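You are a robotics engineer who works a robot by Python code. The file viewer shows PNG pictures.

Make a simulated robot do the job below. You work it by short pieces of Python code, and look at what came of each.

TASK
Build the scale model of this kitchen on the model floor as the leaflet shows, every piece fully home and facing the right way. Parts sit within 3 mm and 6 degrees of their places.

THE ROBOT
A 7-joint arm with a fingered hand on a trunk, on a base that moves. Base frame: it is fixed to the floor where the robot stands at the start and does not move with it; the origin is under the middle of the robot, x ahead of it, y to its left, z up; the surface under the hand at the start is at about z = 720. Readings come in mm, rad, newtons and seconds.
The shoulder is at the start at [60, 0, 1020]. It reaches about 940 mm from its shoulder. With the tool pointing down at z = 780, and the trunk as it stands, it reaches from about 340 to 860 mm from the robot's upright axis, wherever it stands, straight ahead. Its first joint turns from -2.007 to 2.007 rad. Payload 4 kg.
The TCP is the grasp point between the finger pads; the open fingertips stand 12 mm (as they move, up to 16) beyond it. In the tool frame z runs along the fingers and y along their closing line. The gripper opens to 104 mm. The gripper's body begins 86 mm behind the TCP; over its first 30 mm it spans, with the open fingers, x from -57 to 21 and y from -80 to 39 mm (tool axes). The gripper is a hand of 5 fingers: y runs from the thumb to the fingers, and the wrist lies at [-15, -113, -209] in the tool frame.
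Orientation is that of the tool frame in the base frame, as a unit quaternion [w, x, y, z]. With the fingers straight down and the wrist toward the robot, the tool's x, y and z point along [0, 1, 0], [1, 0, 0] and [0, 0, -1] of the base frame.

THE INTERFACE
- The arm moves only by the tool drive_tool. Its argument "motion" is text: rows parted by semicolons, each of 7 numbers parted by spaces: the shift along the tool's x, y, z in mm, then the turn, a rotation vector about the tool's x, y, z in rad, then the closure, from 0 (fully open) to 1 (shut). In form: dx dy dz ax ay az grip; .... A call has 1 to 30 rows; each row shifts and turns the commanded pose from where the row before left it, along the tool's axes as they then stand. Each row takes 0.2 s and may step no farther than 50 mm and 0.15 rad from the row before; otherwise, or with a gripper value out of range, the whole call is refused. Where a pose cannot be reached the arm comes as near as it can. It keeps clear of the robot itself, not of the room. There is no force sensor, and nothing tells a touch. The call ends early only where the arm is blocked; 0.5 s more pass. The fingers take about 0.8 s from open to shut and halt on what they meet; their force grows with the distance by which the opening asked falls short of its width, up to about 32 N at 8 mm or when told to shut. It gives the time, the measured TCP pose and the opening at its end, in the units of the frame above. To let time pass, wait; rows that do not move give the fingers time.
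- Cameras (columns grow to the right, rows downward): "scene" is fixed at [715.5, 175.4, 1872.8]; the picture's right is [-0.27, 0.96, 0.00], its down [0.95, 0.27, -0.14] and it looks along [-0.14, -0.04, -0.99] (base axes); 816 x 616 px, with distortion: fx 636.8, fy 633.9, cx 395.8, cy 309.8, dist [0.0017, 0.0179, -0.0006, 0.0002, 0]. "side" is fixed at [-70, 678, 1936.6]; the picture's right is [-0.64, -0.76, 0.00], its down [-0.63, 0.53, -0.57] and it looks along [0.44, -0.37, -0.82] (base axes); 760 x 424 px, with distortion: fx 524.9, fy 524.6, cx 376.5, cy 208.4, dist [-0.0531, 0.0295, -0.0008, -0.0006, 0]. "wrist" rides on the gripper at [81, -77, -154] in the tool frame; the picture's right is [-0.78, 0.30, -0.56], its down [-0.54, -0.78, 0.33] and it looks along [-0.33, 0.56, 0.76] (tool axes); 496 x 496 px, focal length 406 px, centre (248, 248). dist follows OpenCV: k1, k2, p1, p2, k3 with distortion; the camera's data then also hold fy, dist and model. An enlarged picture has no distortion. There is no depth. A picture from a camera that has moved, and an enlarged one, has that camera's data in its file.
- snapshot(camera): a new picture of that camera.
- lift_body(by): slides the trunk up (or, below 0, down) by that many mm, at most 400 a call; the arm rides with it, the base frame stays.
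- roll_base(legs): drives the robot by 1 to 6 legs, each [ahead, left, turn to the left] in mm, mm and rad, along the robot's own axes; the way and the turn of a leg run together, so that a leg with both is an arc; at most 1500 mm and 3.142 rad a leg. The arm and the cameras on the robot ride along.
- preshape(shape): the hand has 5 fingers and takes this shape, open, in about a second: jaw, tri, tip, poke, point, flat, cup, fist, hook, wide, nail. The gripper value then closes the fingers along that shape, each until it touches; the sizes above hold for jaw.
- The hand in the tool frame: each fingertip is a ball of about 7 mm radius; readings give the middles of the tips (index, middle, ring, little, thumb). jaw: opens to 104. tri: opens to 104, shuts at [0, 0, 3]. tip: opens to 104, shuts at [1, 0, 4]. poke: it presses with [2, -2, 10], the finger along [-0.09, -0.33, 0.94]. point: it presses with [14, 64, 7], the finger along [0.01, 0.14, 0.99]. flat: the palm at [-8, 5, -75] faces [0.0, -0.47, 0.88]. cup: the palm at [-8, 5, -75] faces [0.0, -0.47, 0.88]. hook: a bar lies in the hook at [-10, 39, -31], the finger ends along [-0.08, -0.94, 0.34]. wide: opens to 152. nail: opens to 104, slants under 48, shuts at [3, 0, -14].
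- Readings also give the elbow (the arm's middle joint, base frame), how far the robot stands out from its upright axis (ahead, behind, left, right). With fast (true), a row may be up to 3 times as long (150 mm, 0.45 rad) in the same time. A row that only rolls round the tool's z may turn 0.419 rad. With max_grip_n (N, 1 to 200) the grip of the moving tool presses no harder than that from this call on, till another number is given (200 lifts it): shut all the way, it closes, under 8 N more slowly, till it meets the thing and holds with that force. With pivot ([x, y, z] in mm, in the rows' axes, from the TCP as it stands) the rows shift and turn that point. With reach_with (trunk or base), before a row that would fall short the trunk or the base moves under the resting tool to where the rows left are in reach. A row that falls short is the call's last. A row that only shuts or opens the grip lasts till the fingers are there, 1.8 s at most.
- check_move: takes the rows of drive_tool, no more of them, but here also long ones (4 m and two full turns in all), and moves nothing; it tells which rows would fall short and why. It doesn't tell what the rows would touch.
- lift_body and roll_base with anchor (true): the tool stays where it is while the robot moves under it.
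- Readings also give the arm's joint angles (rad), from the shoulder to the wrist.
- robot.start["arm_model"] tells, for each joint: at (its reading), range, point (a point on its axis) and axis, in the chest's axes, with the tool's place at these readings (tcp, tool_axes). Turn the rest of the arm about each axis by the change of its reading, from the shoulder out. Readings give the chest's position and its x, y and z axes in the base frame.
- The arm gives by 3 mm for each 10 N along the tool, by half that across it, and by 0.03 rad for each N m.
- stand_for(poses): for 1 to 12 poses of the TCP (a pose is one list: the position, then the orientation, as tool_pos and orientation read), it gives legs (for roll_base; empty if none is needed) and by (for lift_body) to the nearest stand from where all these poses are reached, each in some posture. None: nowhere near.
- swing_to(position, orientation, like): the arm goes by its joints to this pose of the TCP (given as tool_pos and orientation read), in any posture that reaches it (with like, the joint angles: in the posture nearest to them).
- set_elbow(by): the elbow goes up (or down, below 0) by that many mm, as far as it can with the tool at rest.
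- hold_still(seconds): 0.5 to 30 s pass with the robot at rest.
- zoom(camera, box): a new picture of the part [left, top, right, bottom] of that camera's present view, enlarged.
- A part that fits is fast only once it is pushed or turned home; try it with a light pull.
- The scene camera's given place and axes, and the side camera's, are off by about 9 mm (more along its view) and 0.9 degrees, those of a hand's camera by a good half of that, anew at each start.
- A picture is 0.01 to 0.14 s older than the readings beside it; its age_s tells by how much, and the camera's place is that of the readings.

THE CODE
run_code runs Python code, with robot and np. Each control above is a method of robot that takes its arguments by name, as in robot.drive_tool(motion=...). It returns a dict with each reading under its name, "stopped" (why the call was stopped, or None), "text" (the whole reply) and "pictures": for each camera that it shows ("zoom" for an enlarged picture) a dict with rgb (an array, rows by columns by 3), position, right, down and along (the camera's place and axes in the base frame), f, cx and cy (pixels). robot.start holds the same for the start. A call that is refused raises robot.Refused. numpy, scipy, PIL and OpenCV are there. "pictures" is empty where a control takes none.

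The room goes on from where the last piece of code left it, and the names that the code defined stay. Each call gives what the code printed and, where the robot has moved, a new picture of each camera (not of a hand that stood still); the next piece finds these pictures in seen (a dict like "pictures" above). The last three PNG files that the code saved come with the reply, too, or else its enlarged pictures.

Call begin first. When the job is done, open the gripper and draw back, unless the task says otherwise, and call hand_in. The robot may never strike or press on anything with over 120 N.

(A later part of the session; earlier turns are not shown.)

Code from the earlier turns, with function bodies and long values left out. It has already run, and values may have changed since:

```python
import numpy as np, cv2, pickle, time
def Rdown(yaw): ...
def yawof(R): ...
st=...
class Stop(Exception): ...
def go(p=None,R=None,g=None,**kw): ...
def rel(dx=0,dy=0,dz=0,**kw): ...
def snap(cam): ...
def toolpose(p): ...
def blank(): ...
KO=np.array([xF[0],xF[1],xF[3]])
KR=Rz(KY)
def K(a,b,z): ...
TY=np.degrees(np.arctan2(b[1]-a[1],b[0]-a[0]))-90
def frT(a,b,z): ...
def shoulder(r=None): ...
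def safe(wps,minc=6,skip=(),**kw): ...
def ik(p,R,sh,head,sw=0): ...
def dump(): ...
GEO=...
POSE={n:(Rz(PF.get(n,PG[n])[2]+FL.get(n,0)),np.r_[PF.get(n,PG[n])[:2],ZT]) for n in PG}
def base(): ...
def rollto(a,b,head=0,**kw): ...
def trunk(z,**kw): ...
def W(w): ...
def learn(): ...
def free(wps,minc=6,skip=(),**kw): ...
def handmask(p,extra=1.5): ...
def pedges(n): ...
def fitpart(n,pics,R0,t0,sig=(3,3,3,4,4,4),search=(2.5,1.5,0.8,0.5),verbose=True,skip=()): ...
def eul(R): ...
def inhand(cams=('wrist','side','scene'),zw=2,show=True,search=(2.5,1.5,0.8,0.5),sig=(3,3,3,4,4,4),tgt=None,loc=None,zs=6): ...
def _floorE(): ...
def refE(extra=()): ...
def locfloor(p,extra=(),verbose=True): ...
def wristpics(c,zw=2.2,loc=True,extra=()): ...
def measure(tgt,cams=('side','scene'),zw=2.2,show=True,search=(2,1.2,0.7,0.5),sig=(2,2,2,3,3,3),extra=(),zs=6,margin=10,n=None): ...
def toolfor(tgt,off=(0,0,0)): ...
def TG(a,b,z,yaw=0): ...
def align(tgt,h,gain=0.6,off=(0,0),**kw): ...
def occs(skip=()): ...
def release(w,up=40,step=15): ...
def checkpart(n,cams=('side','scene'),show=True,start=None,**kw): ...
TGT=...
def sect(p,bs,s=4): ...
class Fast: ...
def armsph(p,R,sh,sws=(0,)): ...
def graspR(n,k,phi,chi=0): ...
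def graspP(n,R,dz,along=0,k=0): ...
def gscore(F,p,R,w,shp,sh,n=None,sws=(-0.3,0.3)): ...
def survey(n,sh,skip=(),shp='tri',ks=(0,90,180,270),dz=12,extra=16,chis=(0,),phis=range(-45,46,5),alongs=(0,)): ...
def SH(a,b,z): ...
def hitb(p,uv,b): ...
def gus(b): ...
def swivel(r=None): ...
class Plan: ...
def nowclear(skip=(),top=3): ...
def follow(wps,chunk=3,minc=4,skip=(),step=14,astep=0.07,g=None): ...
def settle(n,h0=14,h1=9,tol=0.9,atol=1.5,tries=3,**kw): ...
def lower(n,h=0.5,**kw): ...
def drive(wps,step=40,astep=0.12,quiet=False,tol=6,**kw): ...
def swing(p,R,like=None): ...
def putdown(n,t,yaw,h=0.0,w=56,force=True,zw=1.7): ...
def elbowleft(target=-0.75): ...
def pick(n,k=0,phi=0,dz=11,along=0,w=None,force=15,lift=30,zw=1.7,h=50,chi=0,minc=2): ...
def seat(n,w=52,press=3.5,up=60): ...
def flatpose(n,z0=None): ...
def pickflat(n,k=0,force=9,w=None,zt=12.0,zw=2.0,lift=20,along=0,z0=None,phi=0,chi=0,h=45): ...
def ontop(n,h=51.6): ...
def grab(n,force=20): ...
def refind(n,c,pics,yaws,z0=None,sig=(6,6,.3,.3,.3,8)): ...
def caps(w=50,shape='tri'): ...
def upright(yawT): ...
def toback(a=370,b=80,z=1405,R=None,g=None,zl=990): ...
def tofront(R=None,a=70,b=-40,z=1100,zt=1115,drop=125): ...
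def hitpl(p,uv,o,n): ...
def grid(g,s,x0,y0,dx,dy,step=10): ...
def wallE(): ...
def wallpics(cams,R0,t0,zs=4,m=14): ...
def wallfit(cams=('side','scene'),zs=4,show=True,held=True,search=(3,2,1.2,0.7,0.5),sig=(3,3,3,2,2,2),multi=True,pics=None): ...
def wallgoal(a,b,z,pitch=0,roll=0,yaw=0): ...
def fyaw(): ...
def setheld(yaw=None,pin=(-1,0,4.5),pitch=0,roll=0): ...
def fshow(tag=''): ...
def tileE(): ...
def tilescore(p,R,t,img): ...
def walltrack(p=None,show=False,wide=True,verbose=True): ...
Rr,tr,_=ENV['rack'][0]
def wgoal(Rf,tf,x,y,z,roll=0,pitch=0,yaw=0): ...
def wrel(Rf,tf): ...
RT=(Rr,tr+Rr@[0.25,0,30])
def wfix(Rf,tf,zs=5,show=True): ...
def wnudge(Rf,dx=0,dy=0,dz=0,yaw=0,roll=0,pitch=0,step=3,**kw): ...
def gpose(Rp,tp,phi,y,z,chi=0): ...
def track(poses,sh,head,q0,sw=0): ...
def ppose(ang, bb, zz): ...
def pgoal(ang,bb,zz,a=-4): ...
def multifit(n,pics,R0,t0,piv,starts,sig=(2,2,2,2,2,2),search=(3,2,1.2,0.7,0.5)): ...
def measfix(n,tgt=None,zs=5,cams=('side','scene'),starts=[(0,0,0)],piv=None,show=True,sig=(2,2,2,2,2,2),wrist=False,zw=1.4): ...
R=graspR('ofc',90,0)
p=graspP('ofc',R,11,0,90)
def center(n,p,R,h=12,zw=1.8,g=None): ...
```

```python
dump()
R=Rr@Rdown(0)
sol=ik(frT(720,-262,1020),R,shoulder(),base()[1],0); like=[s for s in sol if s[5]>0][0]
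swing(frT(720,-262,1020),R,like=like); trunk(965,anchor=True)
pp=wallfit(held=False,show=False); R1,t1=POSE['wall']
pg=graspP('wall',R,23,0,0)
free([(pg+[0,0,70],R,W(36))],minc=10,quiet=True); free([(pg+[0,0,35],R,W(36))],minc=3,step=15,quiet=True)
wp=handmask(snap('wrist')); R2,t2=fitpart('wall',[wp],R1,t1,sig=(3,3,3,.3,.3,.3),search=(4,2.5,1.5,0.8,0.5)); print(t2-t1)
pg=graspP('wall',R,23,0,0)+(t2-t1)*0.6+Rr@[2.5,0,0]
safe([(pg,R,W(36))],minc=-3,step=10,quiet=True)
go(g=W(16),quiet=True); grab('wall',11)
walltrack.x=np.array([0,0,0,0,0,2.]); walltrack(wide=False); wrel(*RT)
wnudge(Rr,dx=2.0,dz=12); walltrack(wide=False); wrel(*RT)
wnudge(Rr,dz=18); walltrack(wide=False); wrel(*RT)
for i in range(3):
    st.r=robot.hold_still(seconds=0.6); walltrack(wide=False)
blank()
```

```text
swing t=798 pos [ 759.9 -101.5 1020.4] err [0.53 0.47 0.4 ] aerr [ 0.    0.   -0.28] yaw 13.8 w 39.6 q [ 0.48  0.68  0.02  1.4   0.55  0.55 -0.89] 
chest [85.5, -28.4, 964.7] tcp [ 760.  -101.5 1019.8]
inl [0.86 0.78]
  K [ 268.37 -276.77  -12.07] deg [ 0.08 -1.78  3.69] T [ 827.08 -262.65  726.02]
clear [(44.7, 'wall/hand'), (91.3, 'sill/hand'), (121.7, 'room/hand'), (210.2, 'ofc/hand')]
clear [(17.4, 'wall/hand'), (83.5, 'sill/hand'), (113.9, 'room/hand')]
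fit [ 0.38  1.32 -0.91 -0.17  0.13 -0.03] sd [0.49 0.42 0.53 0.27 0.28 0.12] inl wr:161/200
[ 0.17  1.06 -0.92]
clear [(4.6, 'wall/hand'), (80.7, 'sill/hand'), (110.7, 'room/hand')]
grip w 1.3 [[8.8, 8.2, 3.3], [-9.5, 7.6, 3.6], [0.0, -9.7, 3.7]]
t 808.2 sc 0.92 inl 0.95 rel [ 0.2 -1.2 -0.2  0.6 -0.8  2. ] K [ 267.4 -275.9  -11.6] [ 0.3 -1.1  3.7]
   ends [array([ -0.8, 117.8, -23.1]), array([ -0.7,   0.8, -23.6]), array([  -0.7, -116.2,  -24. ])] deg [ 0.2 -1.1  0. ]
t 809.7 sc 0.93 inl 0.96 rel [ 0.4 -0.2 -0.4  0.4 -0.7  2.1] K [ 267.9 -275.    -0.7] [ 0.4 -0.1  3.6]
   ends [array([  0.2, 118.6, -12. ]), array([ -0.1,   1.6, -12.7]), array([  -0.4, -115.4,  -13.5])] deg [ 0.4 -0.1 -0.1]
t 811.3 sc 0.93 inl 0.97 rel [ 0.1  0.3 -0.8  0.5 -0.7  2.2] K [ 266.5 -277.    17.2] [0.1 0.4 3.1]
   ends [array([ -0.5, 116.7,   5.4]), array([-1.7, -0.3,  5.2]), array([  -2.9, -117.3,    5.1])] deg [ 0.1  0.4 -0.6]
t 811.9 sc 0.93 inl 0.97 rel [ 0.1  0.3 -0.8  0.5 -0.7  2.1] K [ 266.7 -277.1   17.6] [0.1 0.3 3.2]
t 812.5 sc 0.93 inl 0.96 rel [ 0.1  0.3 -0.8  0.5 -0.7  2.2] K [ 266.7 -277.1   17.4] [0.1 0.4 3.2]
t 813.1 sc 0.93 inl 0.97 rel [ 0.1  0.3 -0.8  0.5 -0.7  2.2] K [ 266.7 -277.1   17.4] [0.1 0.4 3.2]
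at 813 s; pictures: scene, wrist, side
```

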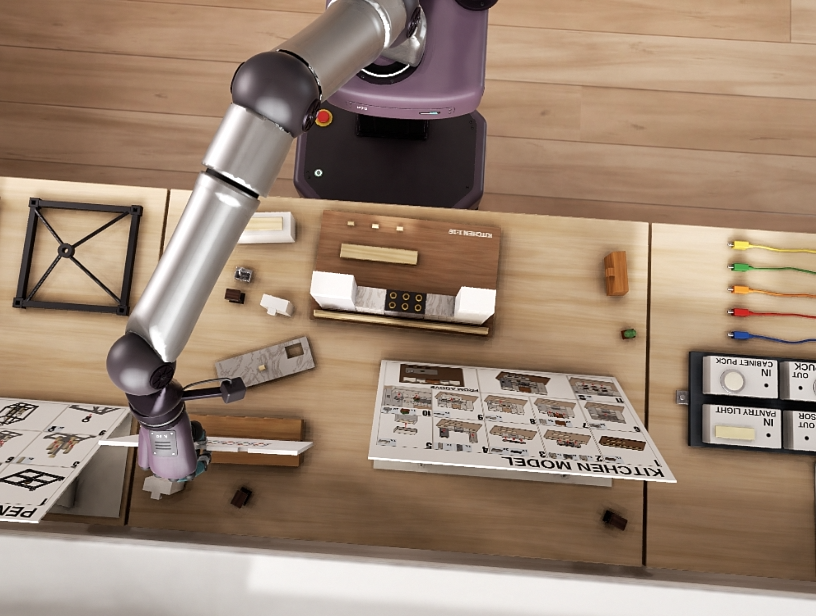

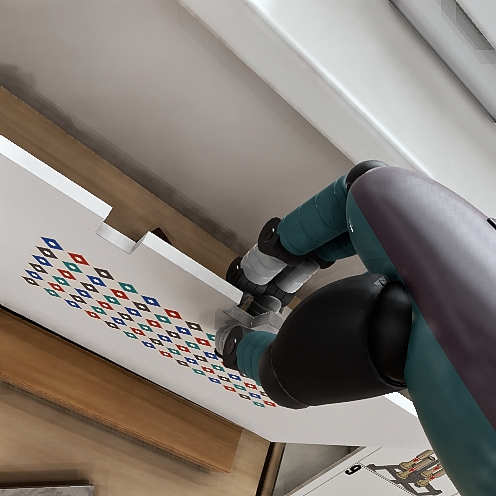

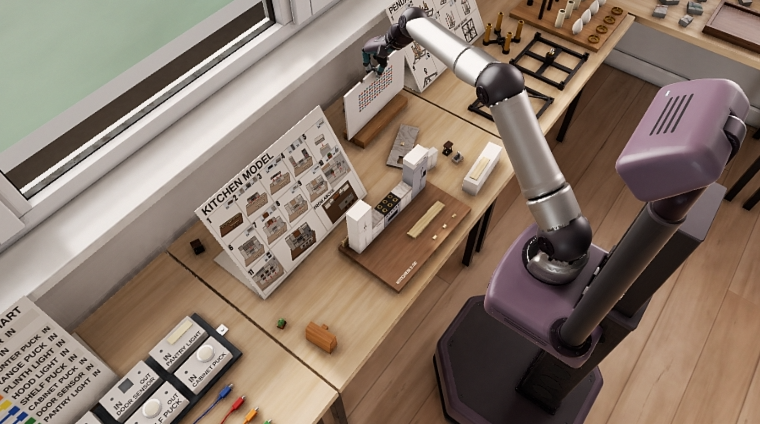

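```python
KF=(KR,KO)
def wleg(a,b,z,step=9,lim=4,**kw):
    x0=walltrack.x.copy(); p1,Rc=wgoal(*KF,a,b,z,**kw)
    free([(p1,Rc,1.0)],minc=2,step=step,astep=0.02,quiet=True); walltrack(wide=False)
    if abs(walltrack.x-x0).max()>lim: raise Stop('wall moved in hand')
wleg(200,-280,45); wleg(110,-275,55); wleg(90,-190,55); wleg(84,-100,55); wleg(78,-5,55)
blank()
```

```text
clear [(7.7, 'rack/held'), (37.7, 'table/held'), (48.5, 'leaf2/held'), (53.5, 'itop/held')]
t 815.5 sc 0.94 inl 0.97 rel [ 0.3  0.8 -0.8  0.5 -0.6  2.2] K [ 197.9 -277.4   45. ] [0.4 0.5 0. ]
clear [(45.6, 'rack/held'), (55.4, 'itop/held'), (61.2, 'up1/held'), (63.7, 'table/held')]
t 818.3 sc 0.93 inl 0.98 rel [-0.1  0.7 -0.9  0.5 -0.6  2.3] K [ 111.7 -275.    55.3] [-0.1 -0.2 -0. ]
clear [(41.6, 'up1/held'), (43.7, 'leaflet/held'), (62.5, 'floor/held'), (63.8, 'itop/held')]
t 820.7 sc 0.93 inl 0.99 rel [ 0.7  1.3 -0.9  0.5 -0.6  2.3] K [  88.4 -190.2   54.3] [0.7 0.5 0.1]
clear [(35.7, 'up1/held'), (43.6, 'leaflet/held'), (57.5, 'floor/held')]
t 823.3 sc 0.93 inl 0.98 rel [ 0.6  1.  -0.3  0.8 -0.8  2.4] K [  85.4 -100.8   53.6] [ 0.  -0.3  0.6]
clear [(35.9, 'up1/held'), (44.5, 'leaflet/held'), (52.6, 'floor/held'), (56.3, 'ct2/held')]
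t 826.7 sc 0.94 inl 0.99 rel [ 0.3  1.1 -0.5  0.8 -0.8  2.4] K [77.  -7.6 55.6] [-0.2 -0.1 -0. ]
at 827 s; pictures: scene, wrist, side
```

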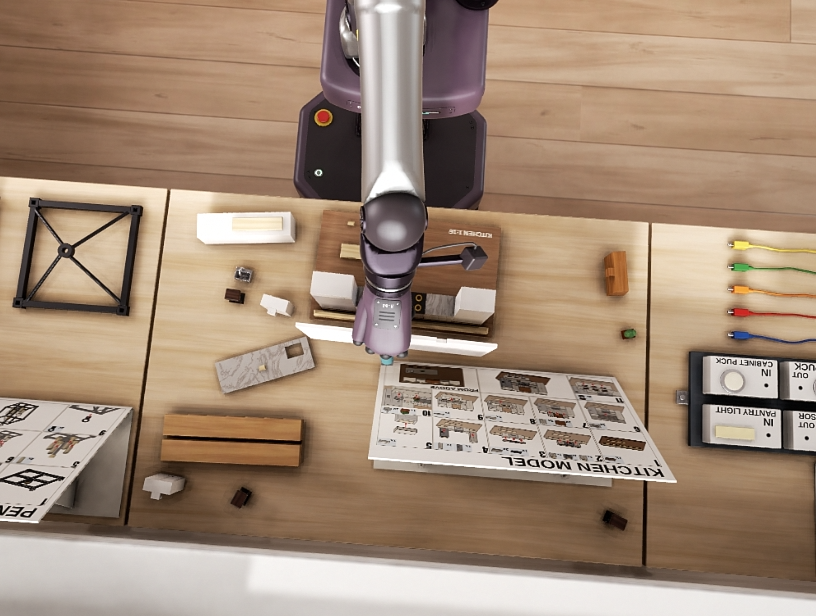

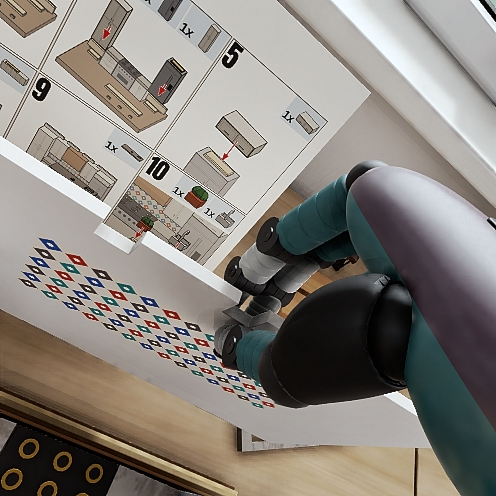

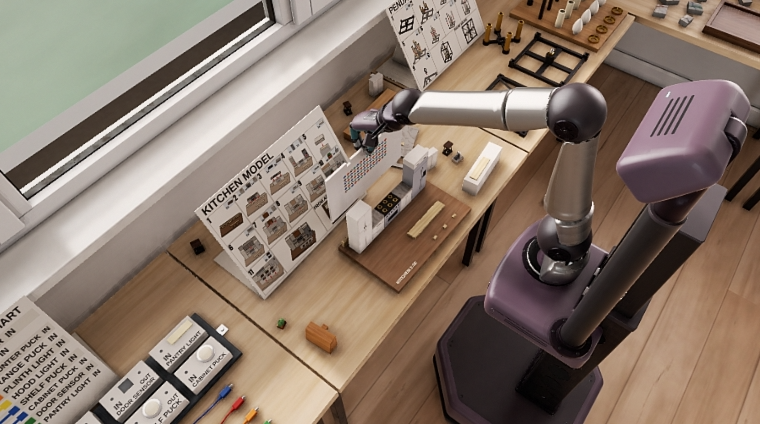

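```python
WT=(KR,K(21.6,-5,0))
wleg(30,-5,33,step=6,pitch=1.2); wrel(*WT); wfix(*WT); print(np.array(st.r['joint angles']))
```

```text
clear [(8.7, 'range/held'), (8.8, 'cabB/held'), (9.0, 'floor/held'), (35.7, 'ct2/held')]
t 829.0 sc 0.91 inl 0.98 rel [ 0.4  0.8 -0.4  0.8 -0.7  2.5] K [29.6 -6.6 34.4] [0.  1.2 0.1]
   ends [array([  7.8, 115.4,  34.4]), array([ 8. , -1.6, 34.4]), array([   8.1, -118.6,   34.4])] deg [0.  1.2 0.1]
   fixed cams: shift [ 0.3  0.  -0.9] inl [0.98 0.51] ends [array([  8.1, 115.2,  33.3]), array([ 8. , -1.8, 33.6]), array([   8. , -118.8,   33.8])] deg [-0.1  1.3 -0. ]
[-0.28  0.14 -0.16  1.94 -0.18  0.44  0.3 ]
at 829 s; pictures: scene, wrist, side, a.png
```

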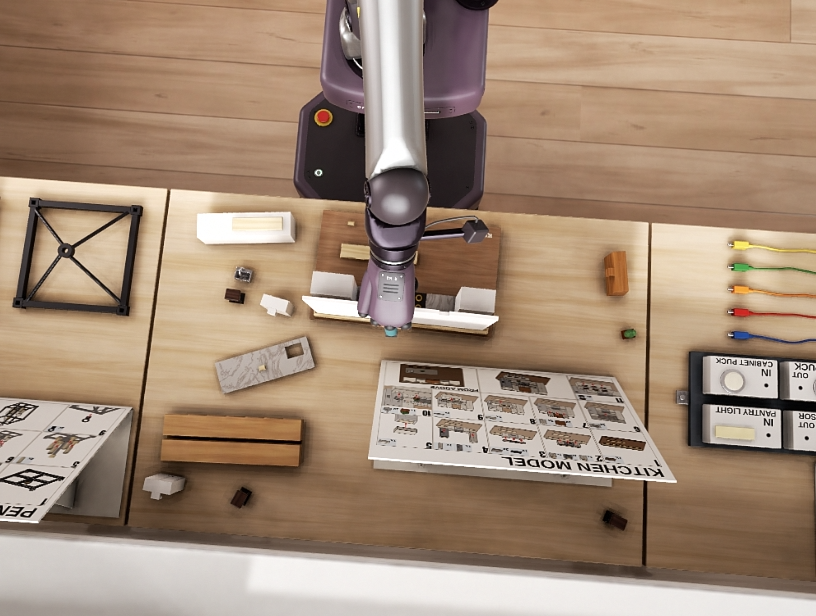

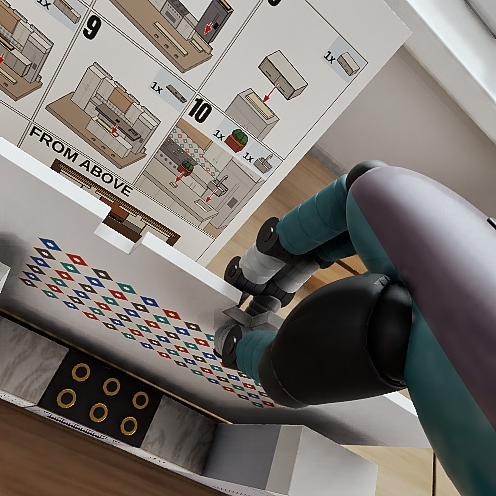

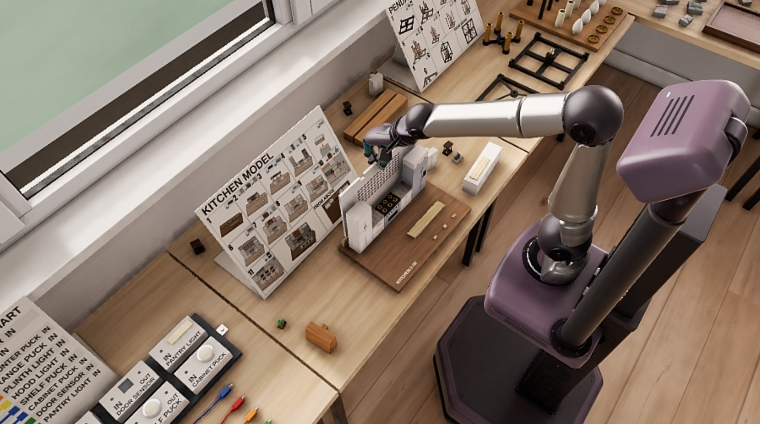

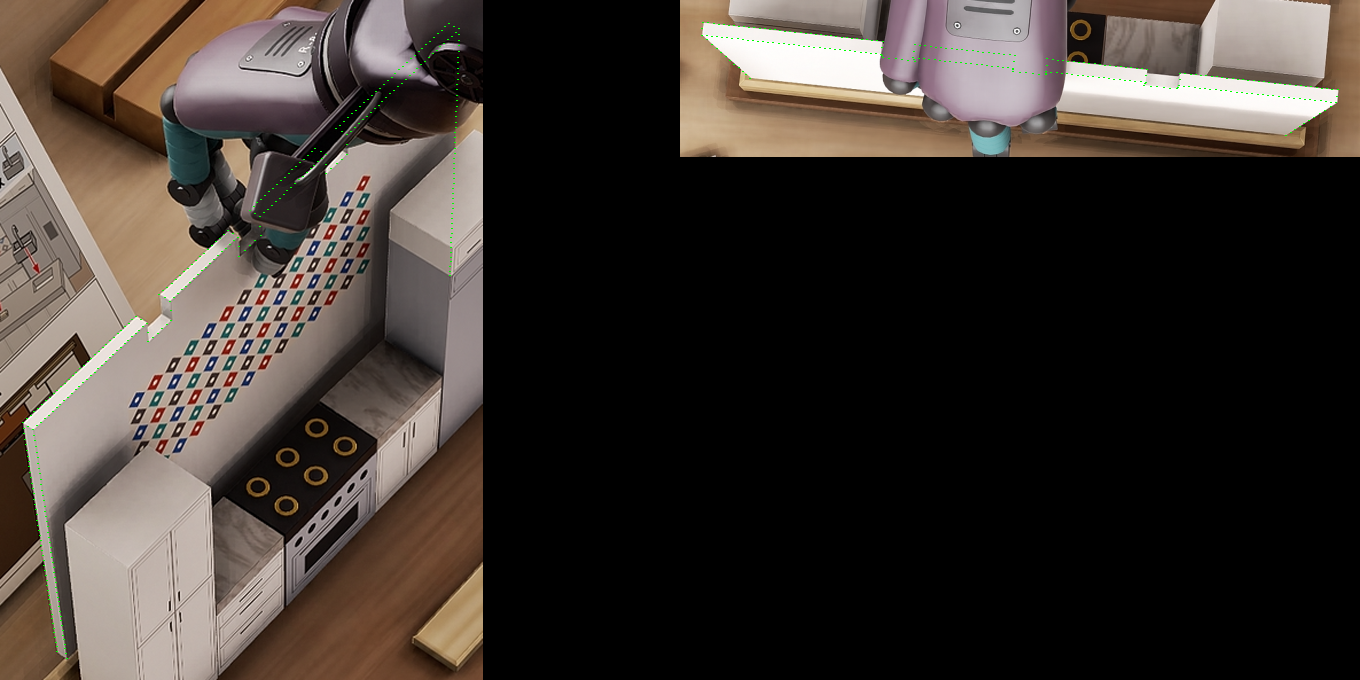

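```python
wnudge(KR,dx=-8.0,dy=1.8,dz=-2,pitch=-0.3,step=2); walltrack(wide=False); wrel(*WT); Rf_,tf_=wfix(*WT,show=False)
e=(tf_-WT[1])@KR
if abs(e[0])<1.5:
    wnudge(KR,dx=-0.7*e[0],dy=-0.7*e[1],dz=-e[2]+12,step=3); walltrack(wide=False); wrel(*WT); Rf_,tf_=wfix(*WT)
else: blank()
```

```text
t 830.3 sc 0.91 inl 0.98 rel [ 1.3  1.5 -0.5  1.3 -0.6  2.6] K [21.5 -1.  31.4] [ 0.9  1.4 -0.1]
   ends [array([  0.1, 121. ,  33.2]), array([-0.1,  4. , 31.4]), array([  -0.4, -113. ,   29.6])] deg [ 0.9  1.4 -0.1]
   fixed cams: shift [ 0.3 -0.5  0.2] inl [0.98 0.39] ends [array([  0.5, 120.6,  33.6]), array([ 0.2,  3.6, 31.6]), array([   0. , -113.4,   29.6])] deg [ 1.   1.3 -0.1]
t 832.0 sc 0.88 inl 0.97 rel [ 1.   1.4 -0.6  1.3 -0.6  2.6] K [20.2 -3.7 11.3] [ 0.6  1.5 -0.1]
   ends [array([ -1.2, 118.3,  12.6]), array([-1.4,  1.3, 11.3]), array([  -1.6, -115.7,   10.1])] deg [ 0.6  1.5 -0.1]
   fixed cams: shift [ 1.  -0.3  0.5] inl [0.97 0.46] ends [array([  0.2, 117.8,  12.9]), array([-0.2,  0.8, 11.8]), array([  -0.6, -116.2,   10.8])] deg [ 0.5  1.4 -0.2]
at 832 s; pictures: scene, wrist, side, a.png
```

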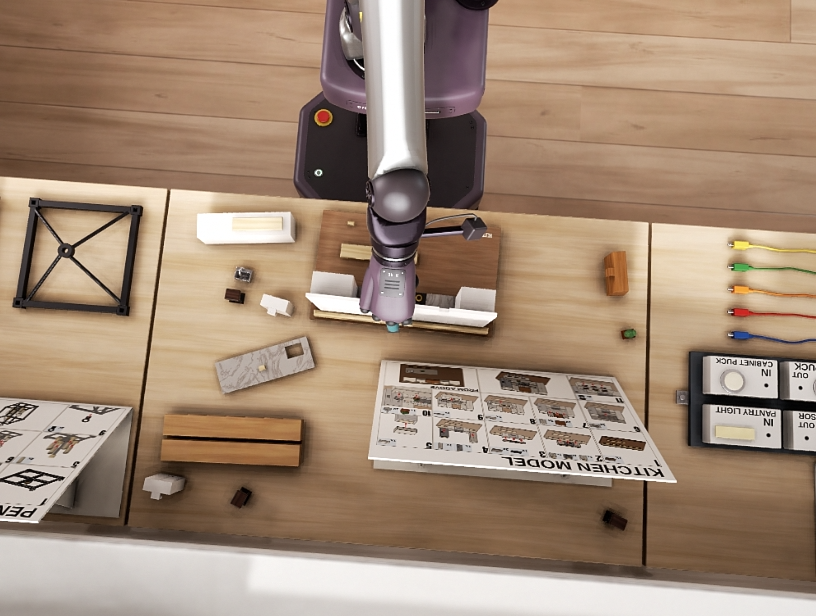

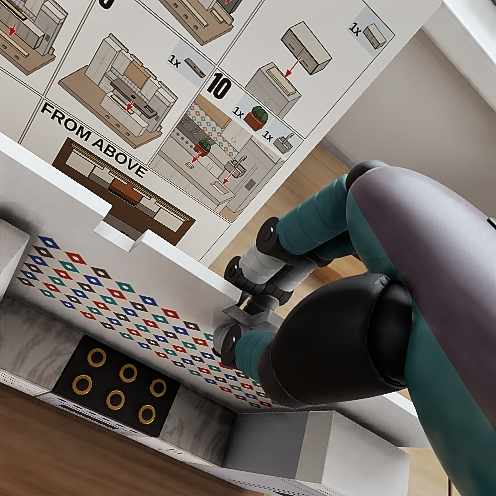

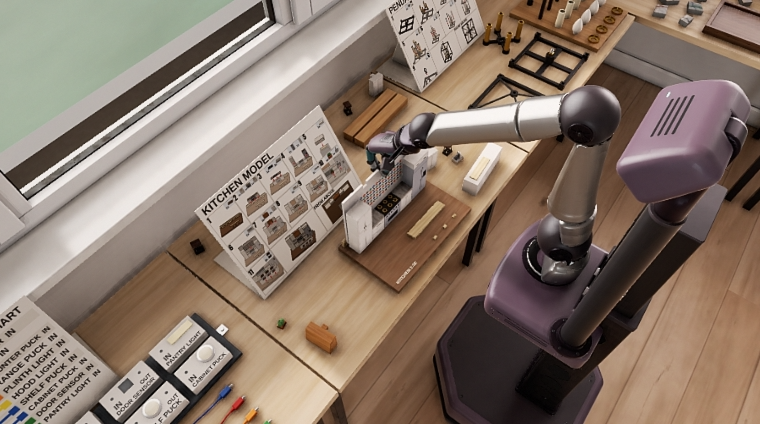

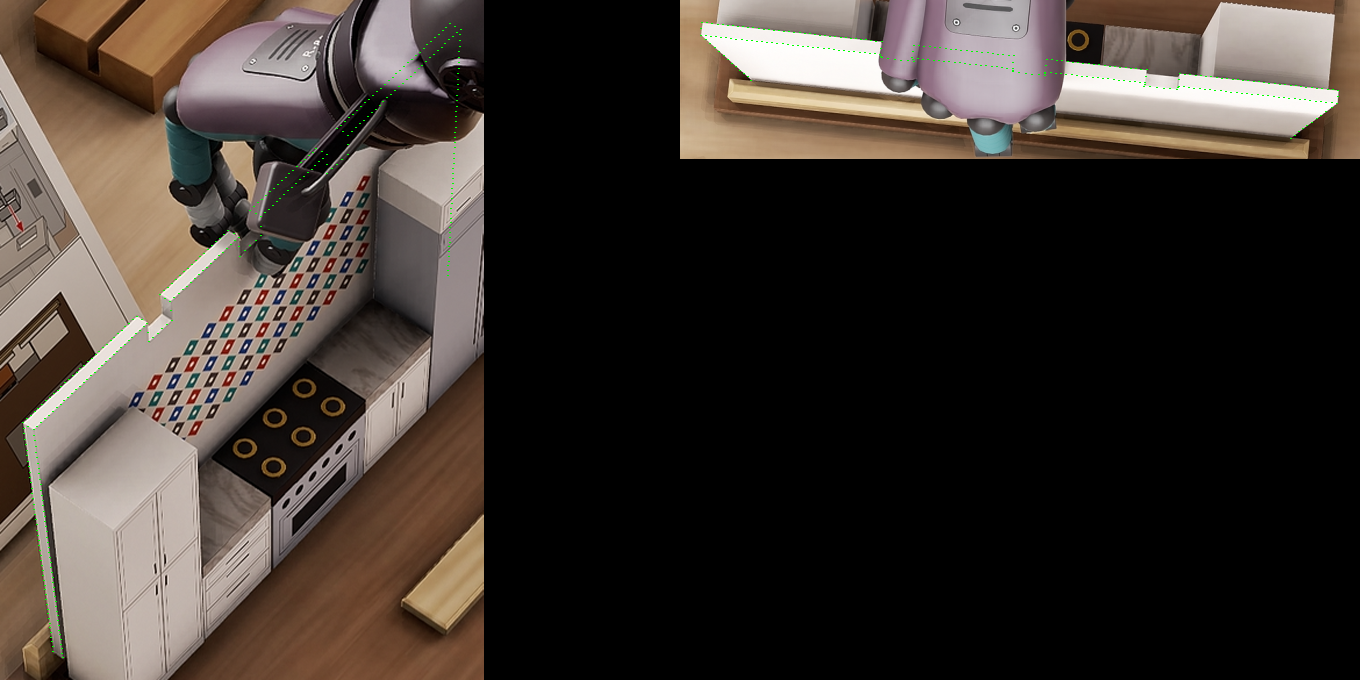

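```python
wnudge(KR,dx=-2.0,dy=0.2,dz=-7.5,pitch=-0.9,roll=-0.4,step=2); walltrack(wide=False); wrel(*WT); Rf_,tf_=wfix(*WT,show=False)
e=(tf_-WT[1])@KR
if abs(e[1])<1.8:
    wnudge(KR,dy=-0.8*e[1],dz=-e[2]-4,step=2); walltrack(wide=False); wrel(*WT); Rf_,tf_=wfix(*WT)
else: blank()
```

```text
t 833.2 sc 0.89 inl 0.97 rel [ 1.2  1.4 -0.7  1.  -0.8  2.5] K [20.5 -4.9  3.3] [ 0.3  0.4 -0.3]
   ends [array([ -0.5, 117.1,   3.9]), array([-1.1,  0.1,  3.3]), array([  -1.8, -116.8,    2.7])] deg [ 0.3  0.4 -0.3]
   fixed cams: shift [ 0.9 -0.   0.4] inl [0.98 0.46] ends [array([  0.4, 117. ,   4.2]), array([-0.1,  0. ,  3.8]), array([  -0.7, -117. ,    3.3])] deg [ 0.2  0.3 -0.3]
t 834.4 sc 0.88 inl 0.97 rel [ 1.   1.4 -0.7  0.9 -0.9  2.4] K [21.6 -5.4 -4. ] [ 0.1  0.4 -0.2]
   ends [array([  0.4, 116.6,  -3.8]), array([-0. , -0.4, -4. ]), array([  -0.5, -117.4,   -4.2])] deg [ 0.1  0.4 -0.2]
   fixed cams: shift [-0.2 -0.2  1.7] inl [0.97 0.45] ends [array([  0.3, 116.5,  -2.1]), array([-0.2, -0.5, -2.3]), array([  -0.7, -117.5,   -2.6])] deg [ 0.1  0.4 -0.2]
at 834 s; pictures: scene, wrist, side, a.png
```

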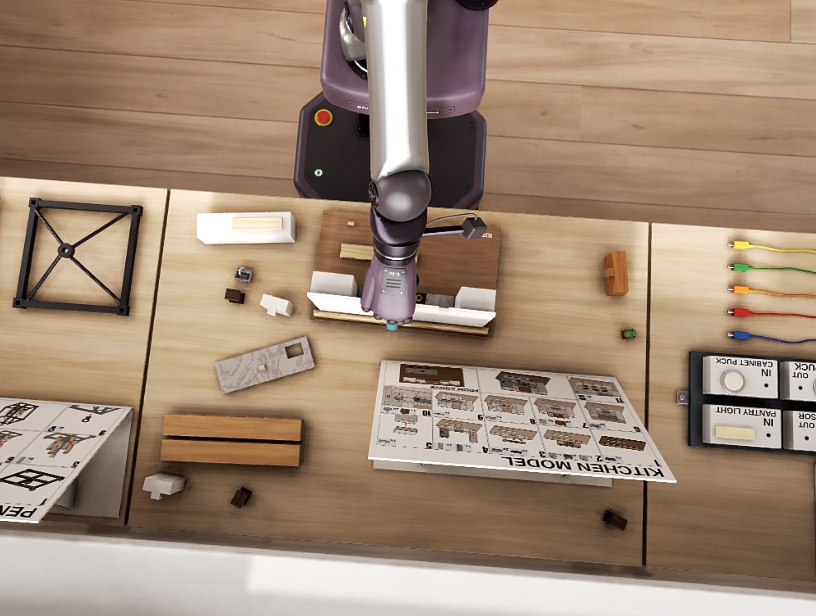

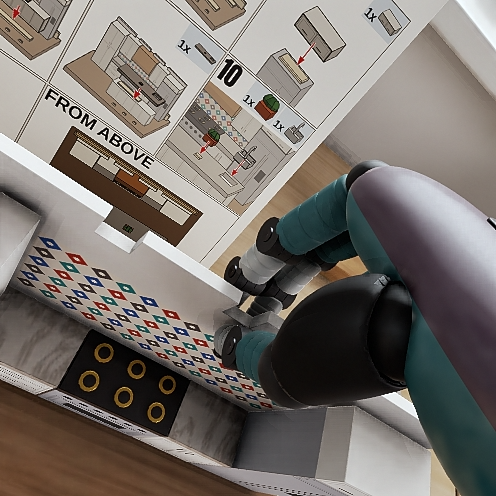

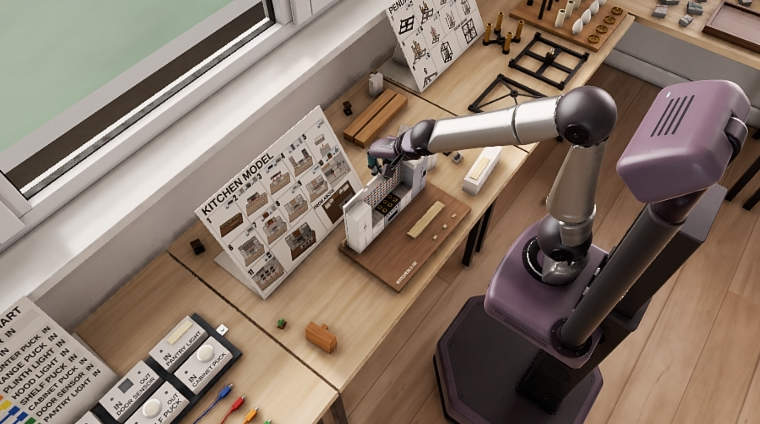

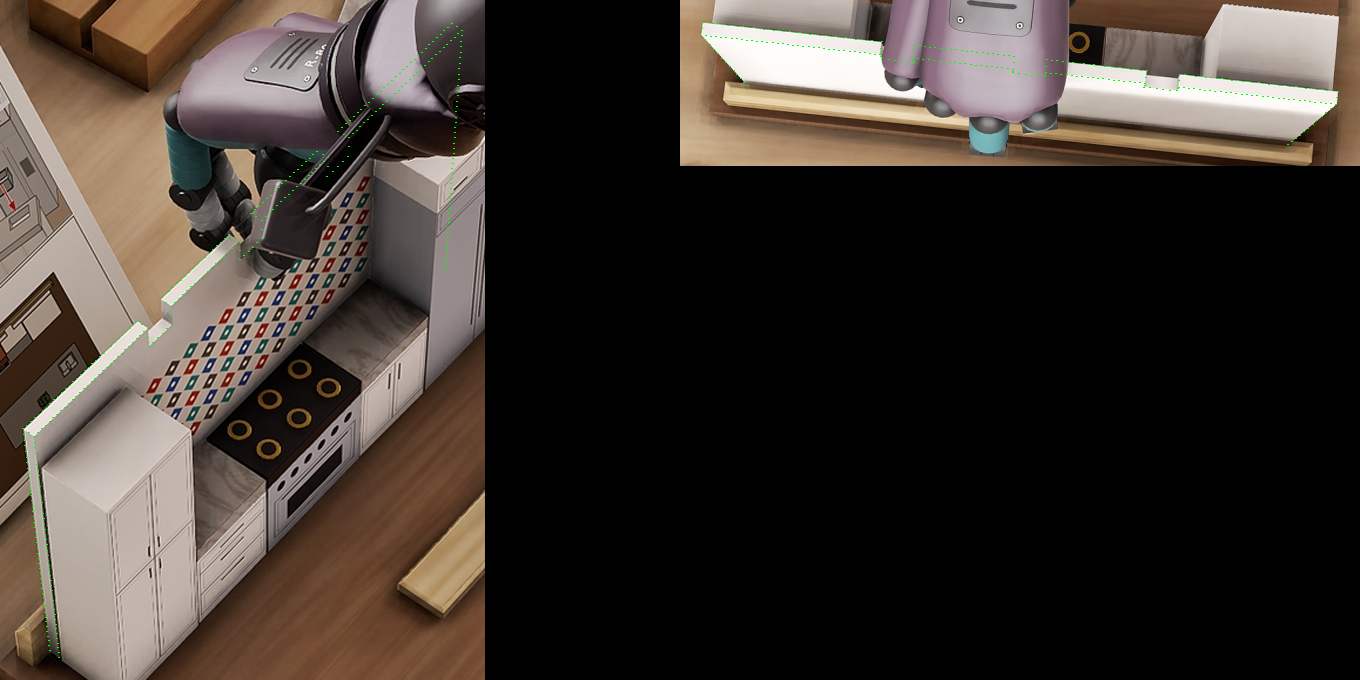

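```python
zs_=[]
for i in range(4):
    wnudge(KR,dz=-4.5 if i<2 else -3.5,step=2.3); walltrack(wide=False); Rf_,tf_=wfix(*WT,show=(True)); zs_.append(((tf_-WT[1])@KR)[2])
    if i and zs_[-2]-zs_[-1]<1.5: break
    if walltrack.x[5]<0.5: break
print(zs_)
```

```text
t 835.1 sc 0.89 inl 0.96 rel [-0.1  1.5 -0.7  1.5 -0.9  2.1] K [21.2 -6.3 -5.7] [-0.9  0.3 -0.1]
   fixed cams: shift [0.4 0.6 0.4] inl [0.97 0.47] ends [array([  0.4, 116.3,  -7.3]), array([ 0.1, -0.7, -5.3]), array([  -0.3, -117.7,   -3.4])] deg [-1.   0.3 -0.2]
t 835.9 sc 0.88 inl 0.95 rel [-0.9  1.7 -0.6  2.5 -1.   1.2] K [20.4 -5.5 -7. ] [-1.7  0.5 -0.1]
   fixed cams: shift [ 1.2 -0.3 -0.3] inl [0.98 0.52] ends [array([  0.2, 116.1, -10.8]), array([-0. , -0.8, -7.3]), array([  -0.3, -117.8,   -3.8])] deg [-1.7  0.5 -0.1]
t 836.6 sc 0.88 inl 0.96 rel [-0.9  2.  -0.6  4.1 -1.2 -1.5] K [21.4 -4.4 -7.1] [-1.5  0.7 -0.1]
   fixed cams: shift [ 0.2 -1.1 -0.1] inl [0.97 0.49] ends [array([  0.1, 116.2, -10.7]), array([-0.1, -0.7, -7.2]), array([  -0.3, -117.6,   -3.8])] deg [-1.7  0.7 -0.1]
[np.float64(-5.349497857280198), np.float64(-7.300464958803104), np.float64(-7.235347110549583)]
at 837 s; pictures: scene, wrist, side, a.png
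```

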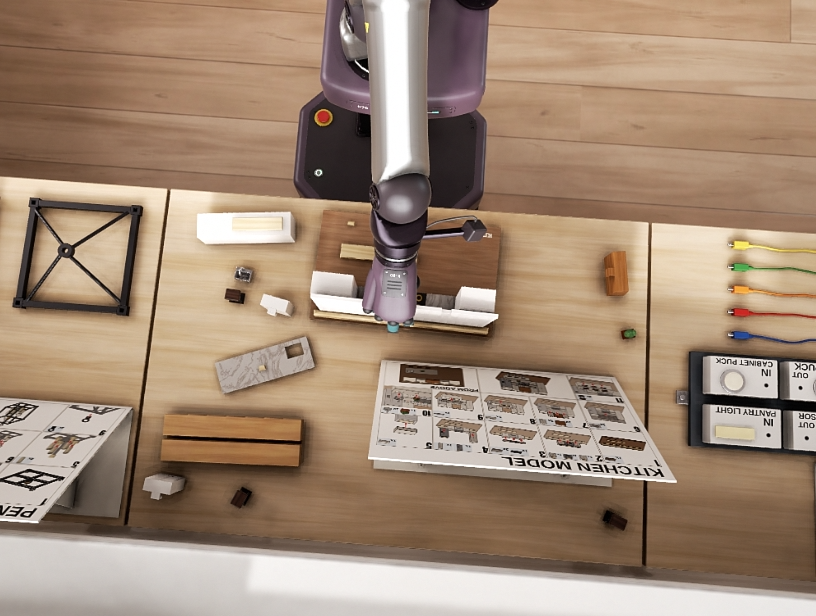

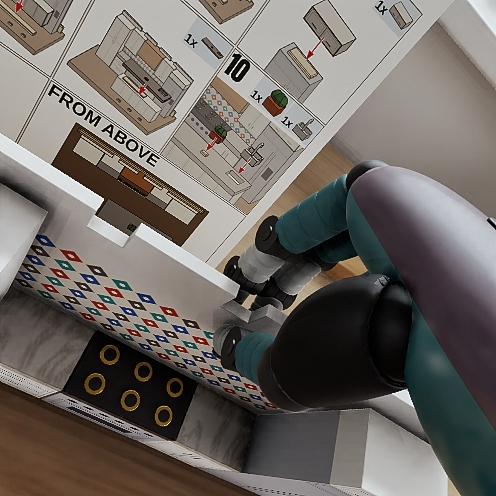

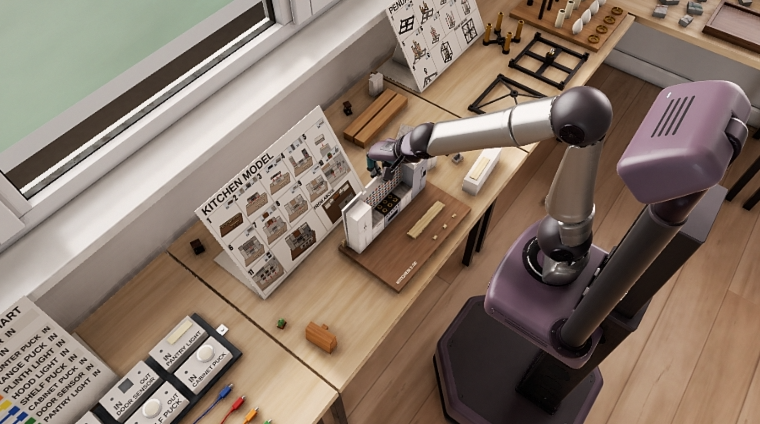

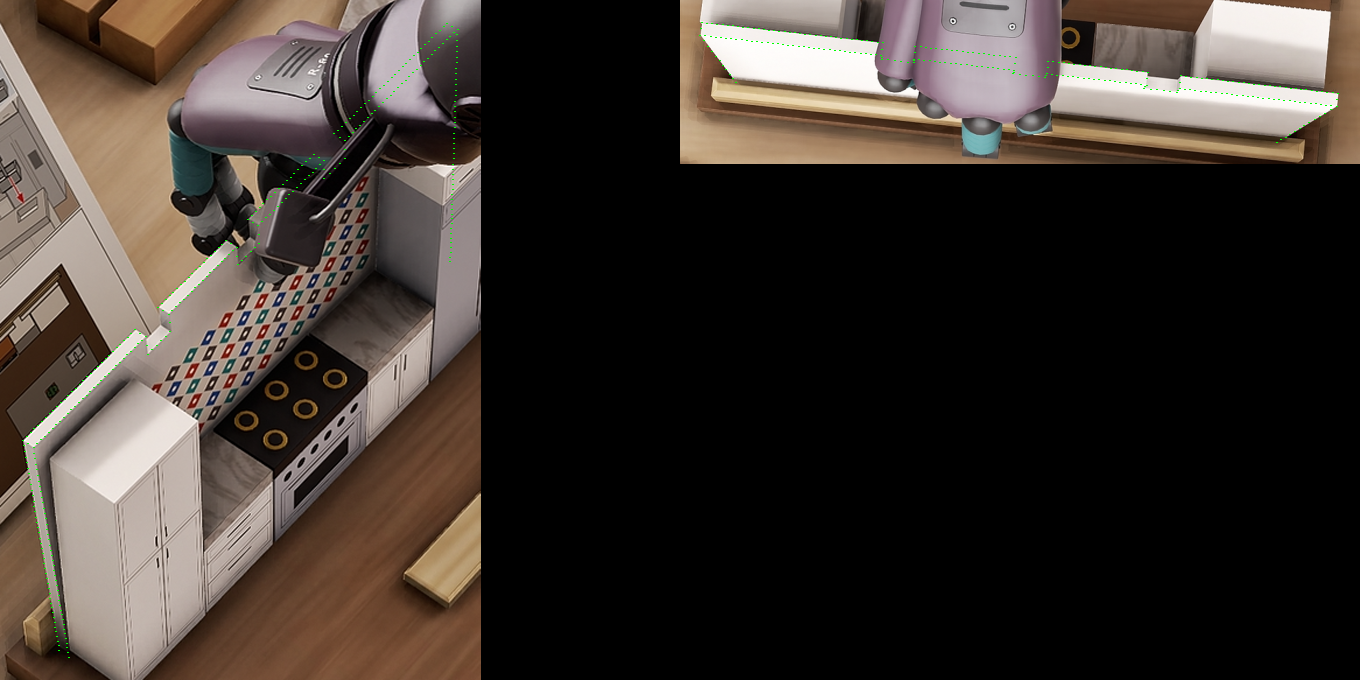

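```python
wnudge(KR,dz=5.5,dx=-0.5,step=2); walltrack(wide=False); Rf_,tf_=wfix(*WT,show=False)
wnudge(KR,dy=1.8,step=1); walltrack(wide=False); Rf_,tf_=wfix(*WT,show=False)
blank()
```

```text
t 837.6 sc 0.89 inl 0.96 rel [-0.4  1.5 -0.4  4.4 -0.8 -1.3] K [20.7 -6.3 -5.1] [-1.3  0.4  0. ]
   fixed cams: shift [ 0.6  0.9 -1.1] inl [0.97 0.42] ends [array([ -0.4, 116.4,  -9.1]), array([-0.4, -0.6, -6.2]), array([  -0.4, -117.5,   -3.3])] deg [-1.4  0.5 -0. ]
t 838.3 sc 0.88 inl 0.97 rel [-0.5  1.1 -0.4  3.5 -1.  -1. ] K [22.1 -5.  -6.6] [-1.3  0.1  0. ]
   fixed cams: shift [-0.7 -0.5  0. ] inl [0.96 0.47] ends [array([ -0.2, 116.3,  -9.6]), array([-0.2, -0.7, -6.6]), array([  -0.2, -117.7,   -3.7])] deg [-1.4  0.2 -0. ]
at 838 s; pictures: scene, wrist, side
```

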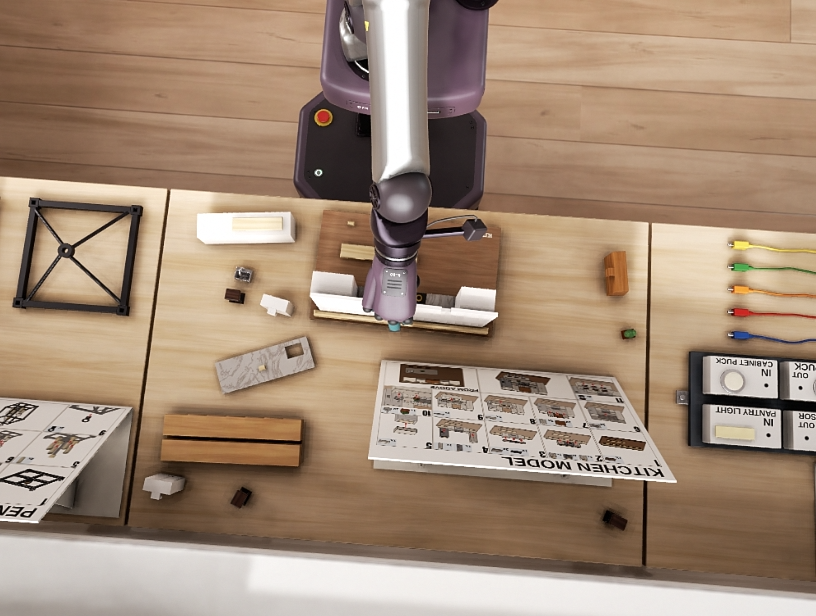

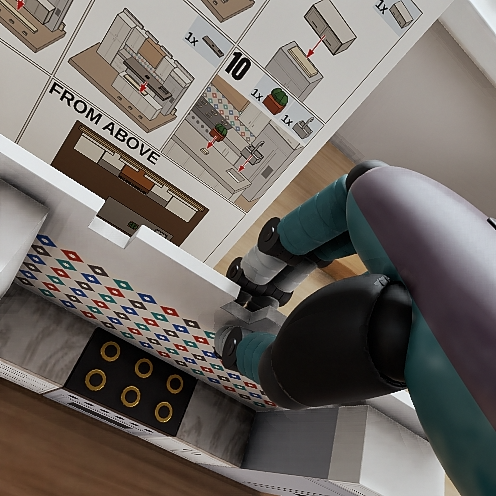

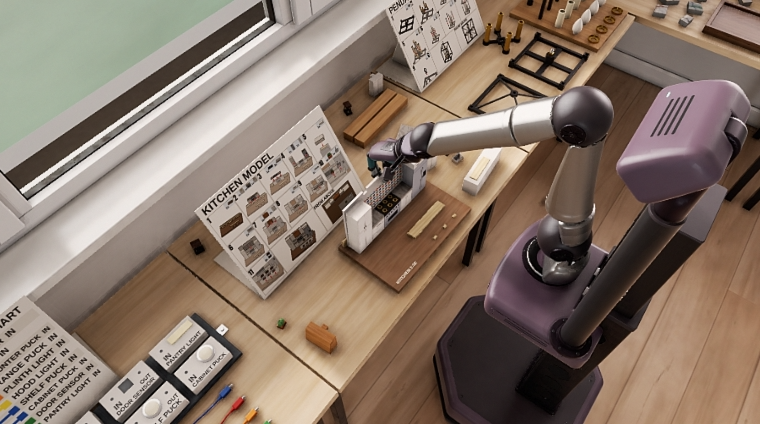

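```python
wnudge(KR,dz=3.2,step=1.5); walltrack(wide=False); Rf_,tf_=wfix(*WT,show=False)
wnudge(KR,dy=1.8,step=1); walltrack(wide=False); Rf_,tf_=wfix(*WT,show=False)
print([((tf_+Rf_@[0,y,3]-WT[1])@KR).round(2) for y in(145,-145)])
blank()
```

```text
t 839.2 sc 0.89 inl 0.96 rel [-0.8  1.4 -0.2  3.5 -1.  -0.9] K [21.4 -5.8 -4.5] [-1.6  0.5  0.2]
   fixed cams: shift [ 0.2 -0.6  0.4] inl [0.97 0.5 ] ends [array([ -0.2, 115.4,  -7.5]), array([ 0.1, -1.6, -4.1]), array([   0.3, -118.5,   -0.7])] deg [-1.7  0.5  0.1]
t 839.9 sc 0.89 inl 0.96 rel [-1.3  1.5 -0.3  3.5 -0.9 -0.9] K [20.9 -5.2 -4.8] [-2.1  0.5  0.1]
   fixed cams: shift [ 0.7 -1.   1. ] inl [0.97 0.52] ends [array([ -0.3, 115.5,  -8.3]), array([-0. , -1.4, -3.9]), array([   0.2, -118.3,    0.6])] deg [-2.2  0.5  0.1]
[array([ -0.31, 143.63,  -6.4 ]), array([   0.33, -146.16,    4.69])]
at 840 s; pictures: scene, wrist, side
```

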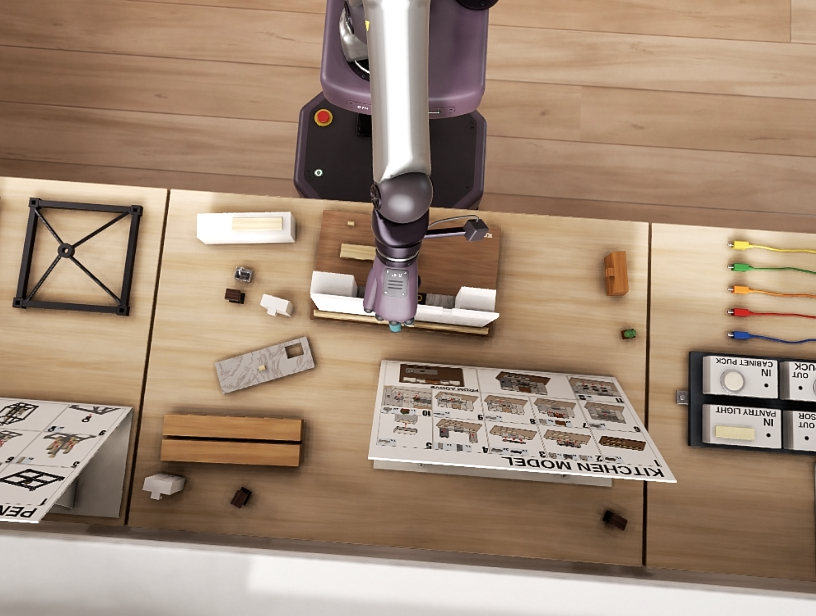

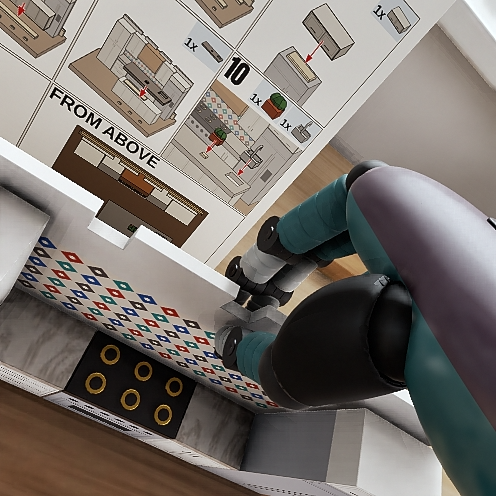

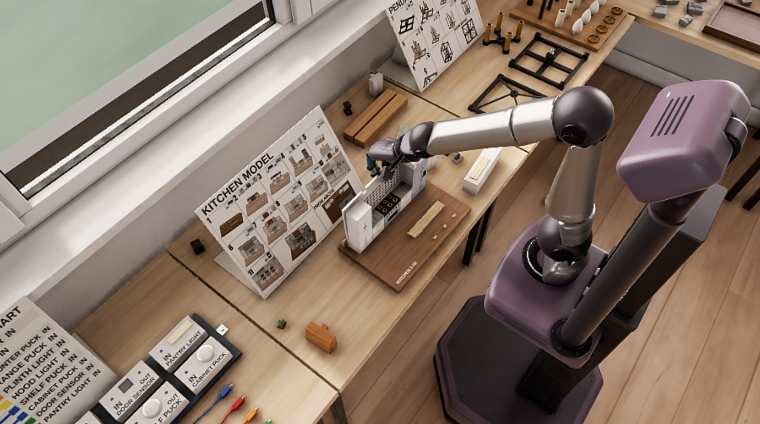

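```python
def corners(): print('   corners',[((tf_+Rf_@[0,y,3]-WT[1])@KR).round(2) for y in(145,-145)])
wnudge(KR,dy=1.0,roll=1.5,step=1); walltrack(wide=False); Rf_,tf_=wfix(*WT,show=False); corners()
wnudge(KR,dy=0.5,roll=1.0,step=1); walltrack(wide=False); Rf_,tf_=wfix(*WT,show=False); corners()
blank()
```

```text
t 841.0 sc 0.88 inl 0.96 rel [-2.8  1.8 -0.3  3.7 -0.9 -0.9] K [21.3 -4.3 -3.5] [-2.   0.6  0.1]
   fixed cams: shift [ 0.3 -0.4  0.1] inl [0.98 0.49] ends [array([ -0.2, 117.2,  -7.4]), array([ 0. ,  0.3, -3.4]), array([   0.3, -116.7,    0.7])] deg [-2.   0.5  0.1]
   corners [array([ -0.27, 145.27,  -5.38]), array([   0.37, -144.56,    4.63])]
t 841.9 sc 0.84 inl 0.94 rel [-4.3  1.3 -0.3  3.9 -0.9 -0.7] K [21.9 -4.  -5.3] [-2.6  0.2  0.2]
   fixed cams: shift [-0.3 -0.9  1.3] inl [0.98 0.5 ] ends [array([ -0.2, 117.1,  -9.2]), array([ 0. ,  0.2, -4. ]), array([   0.3, -116.7,    1.1])] deg [-2.5  0.2  0.1]
   corners [array([ -0.29, 145.19,  -7.41]), array([   0.36, -144.53,    5.37])]
at 842 s; pictures: scene, wrist, side
```

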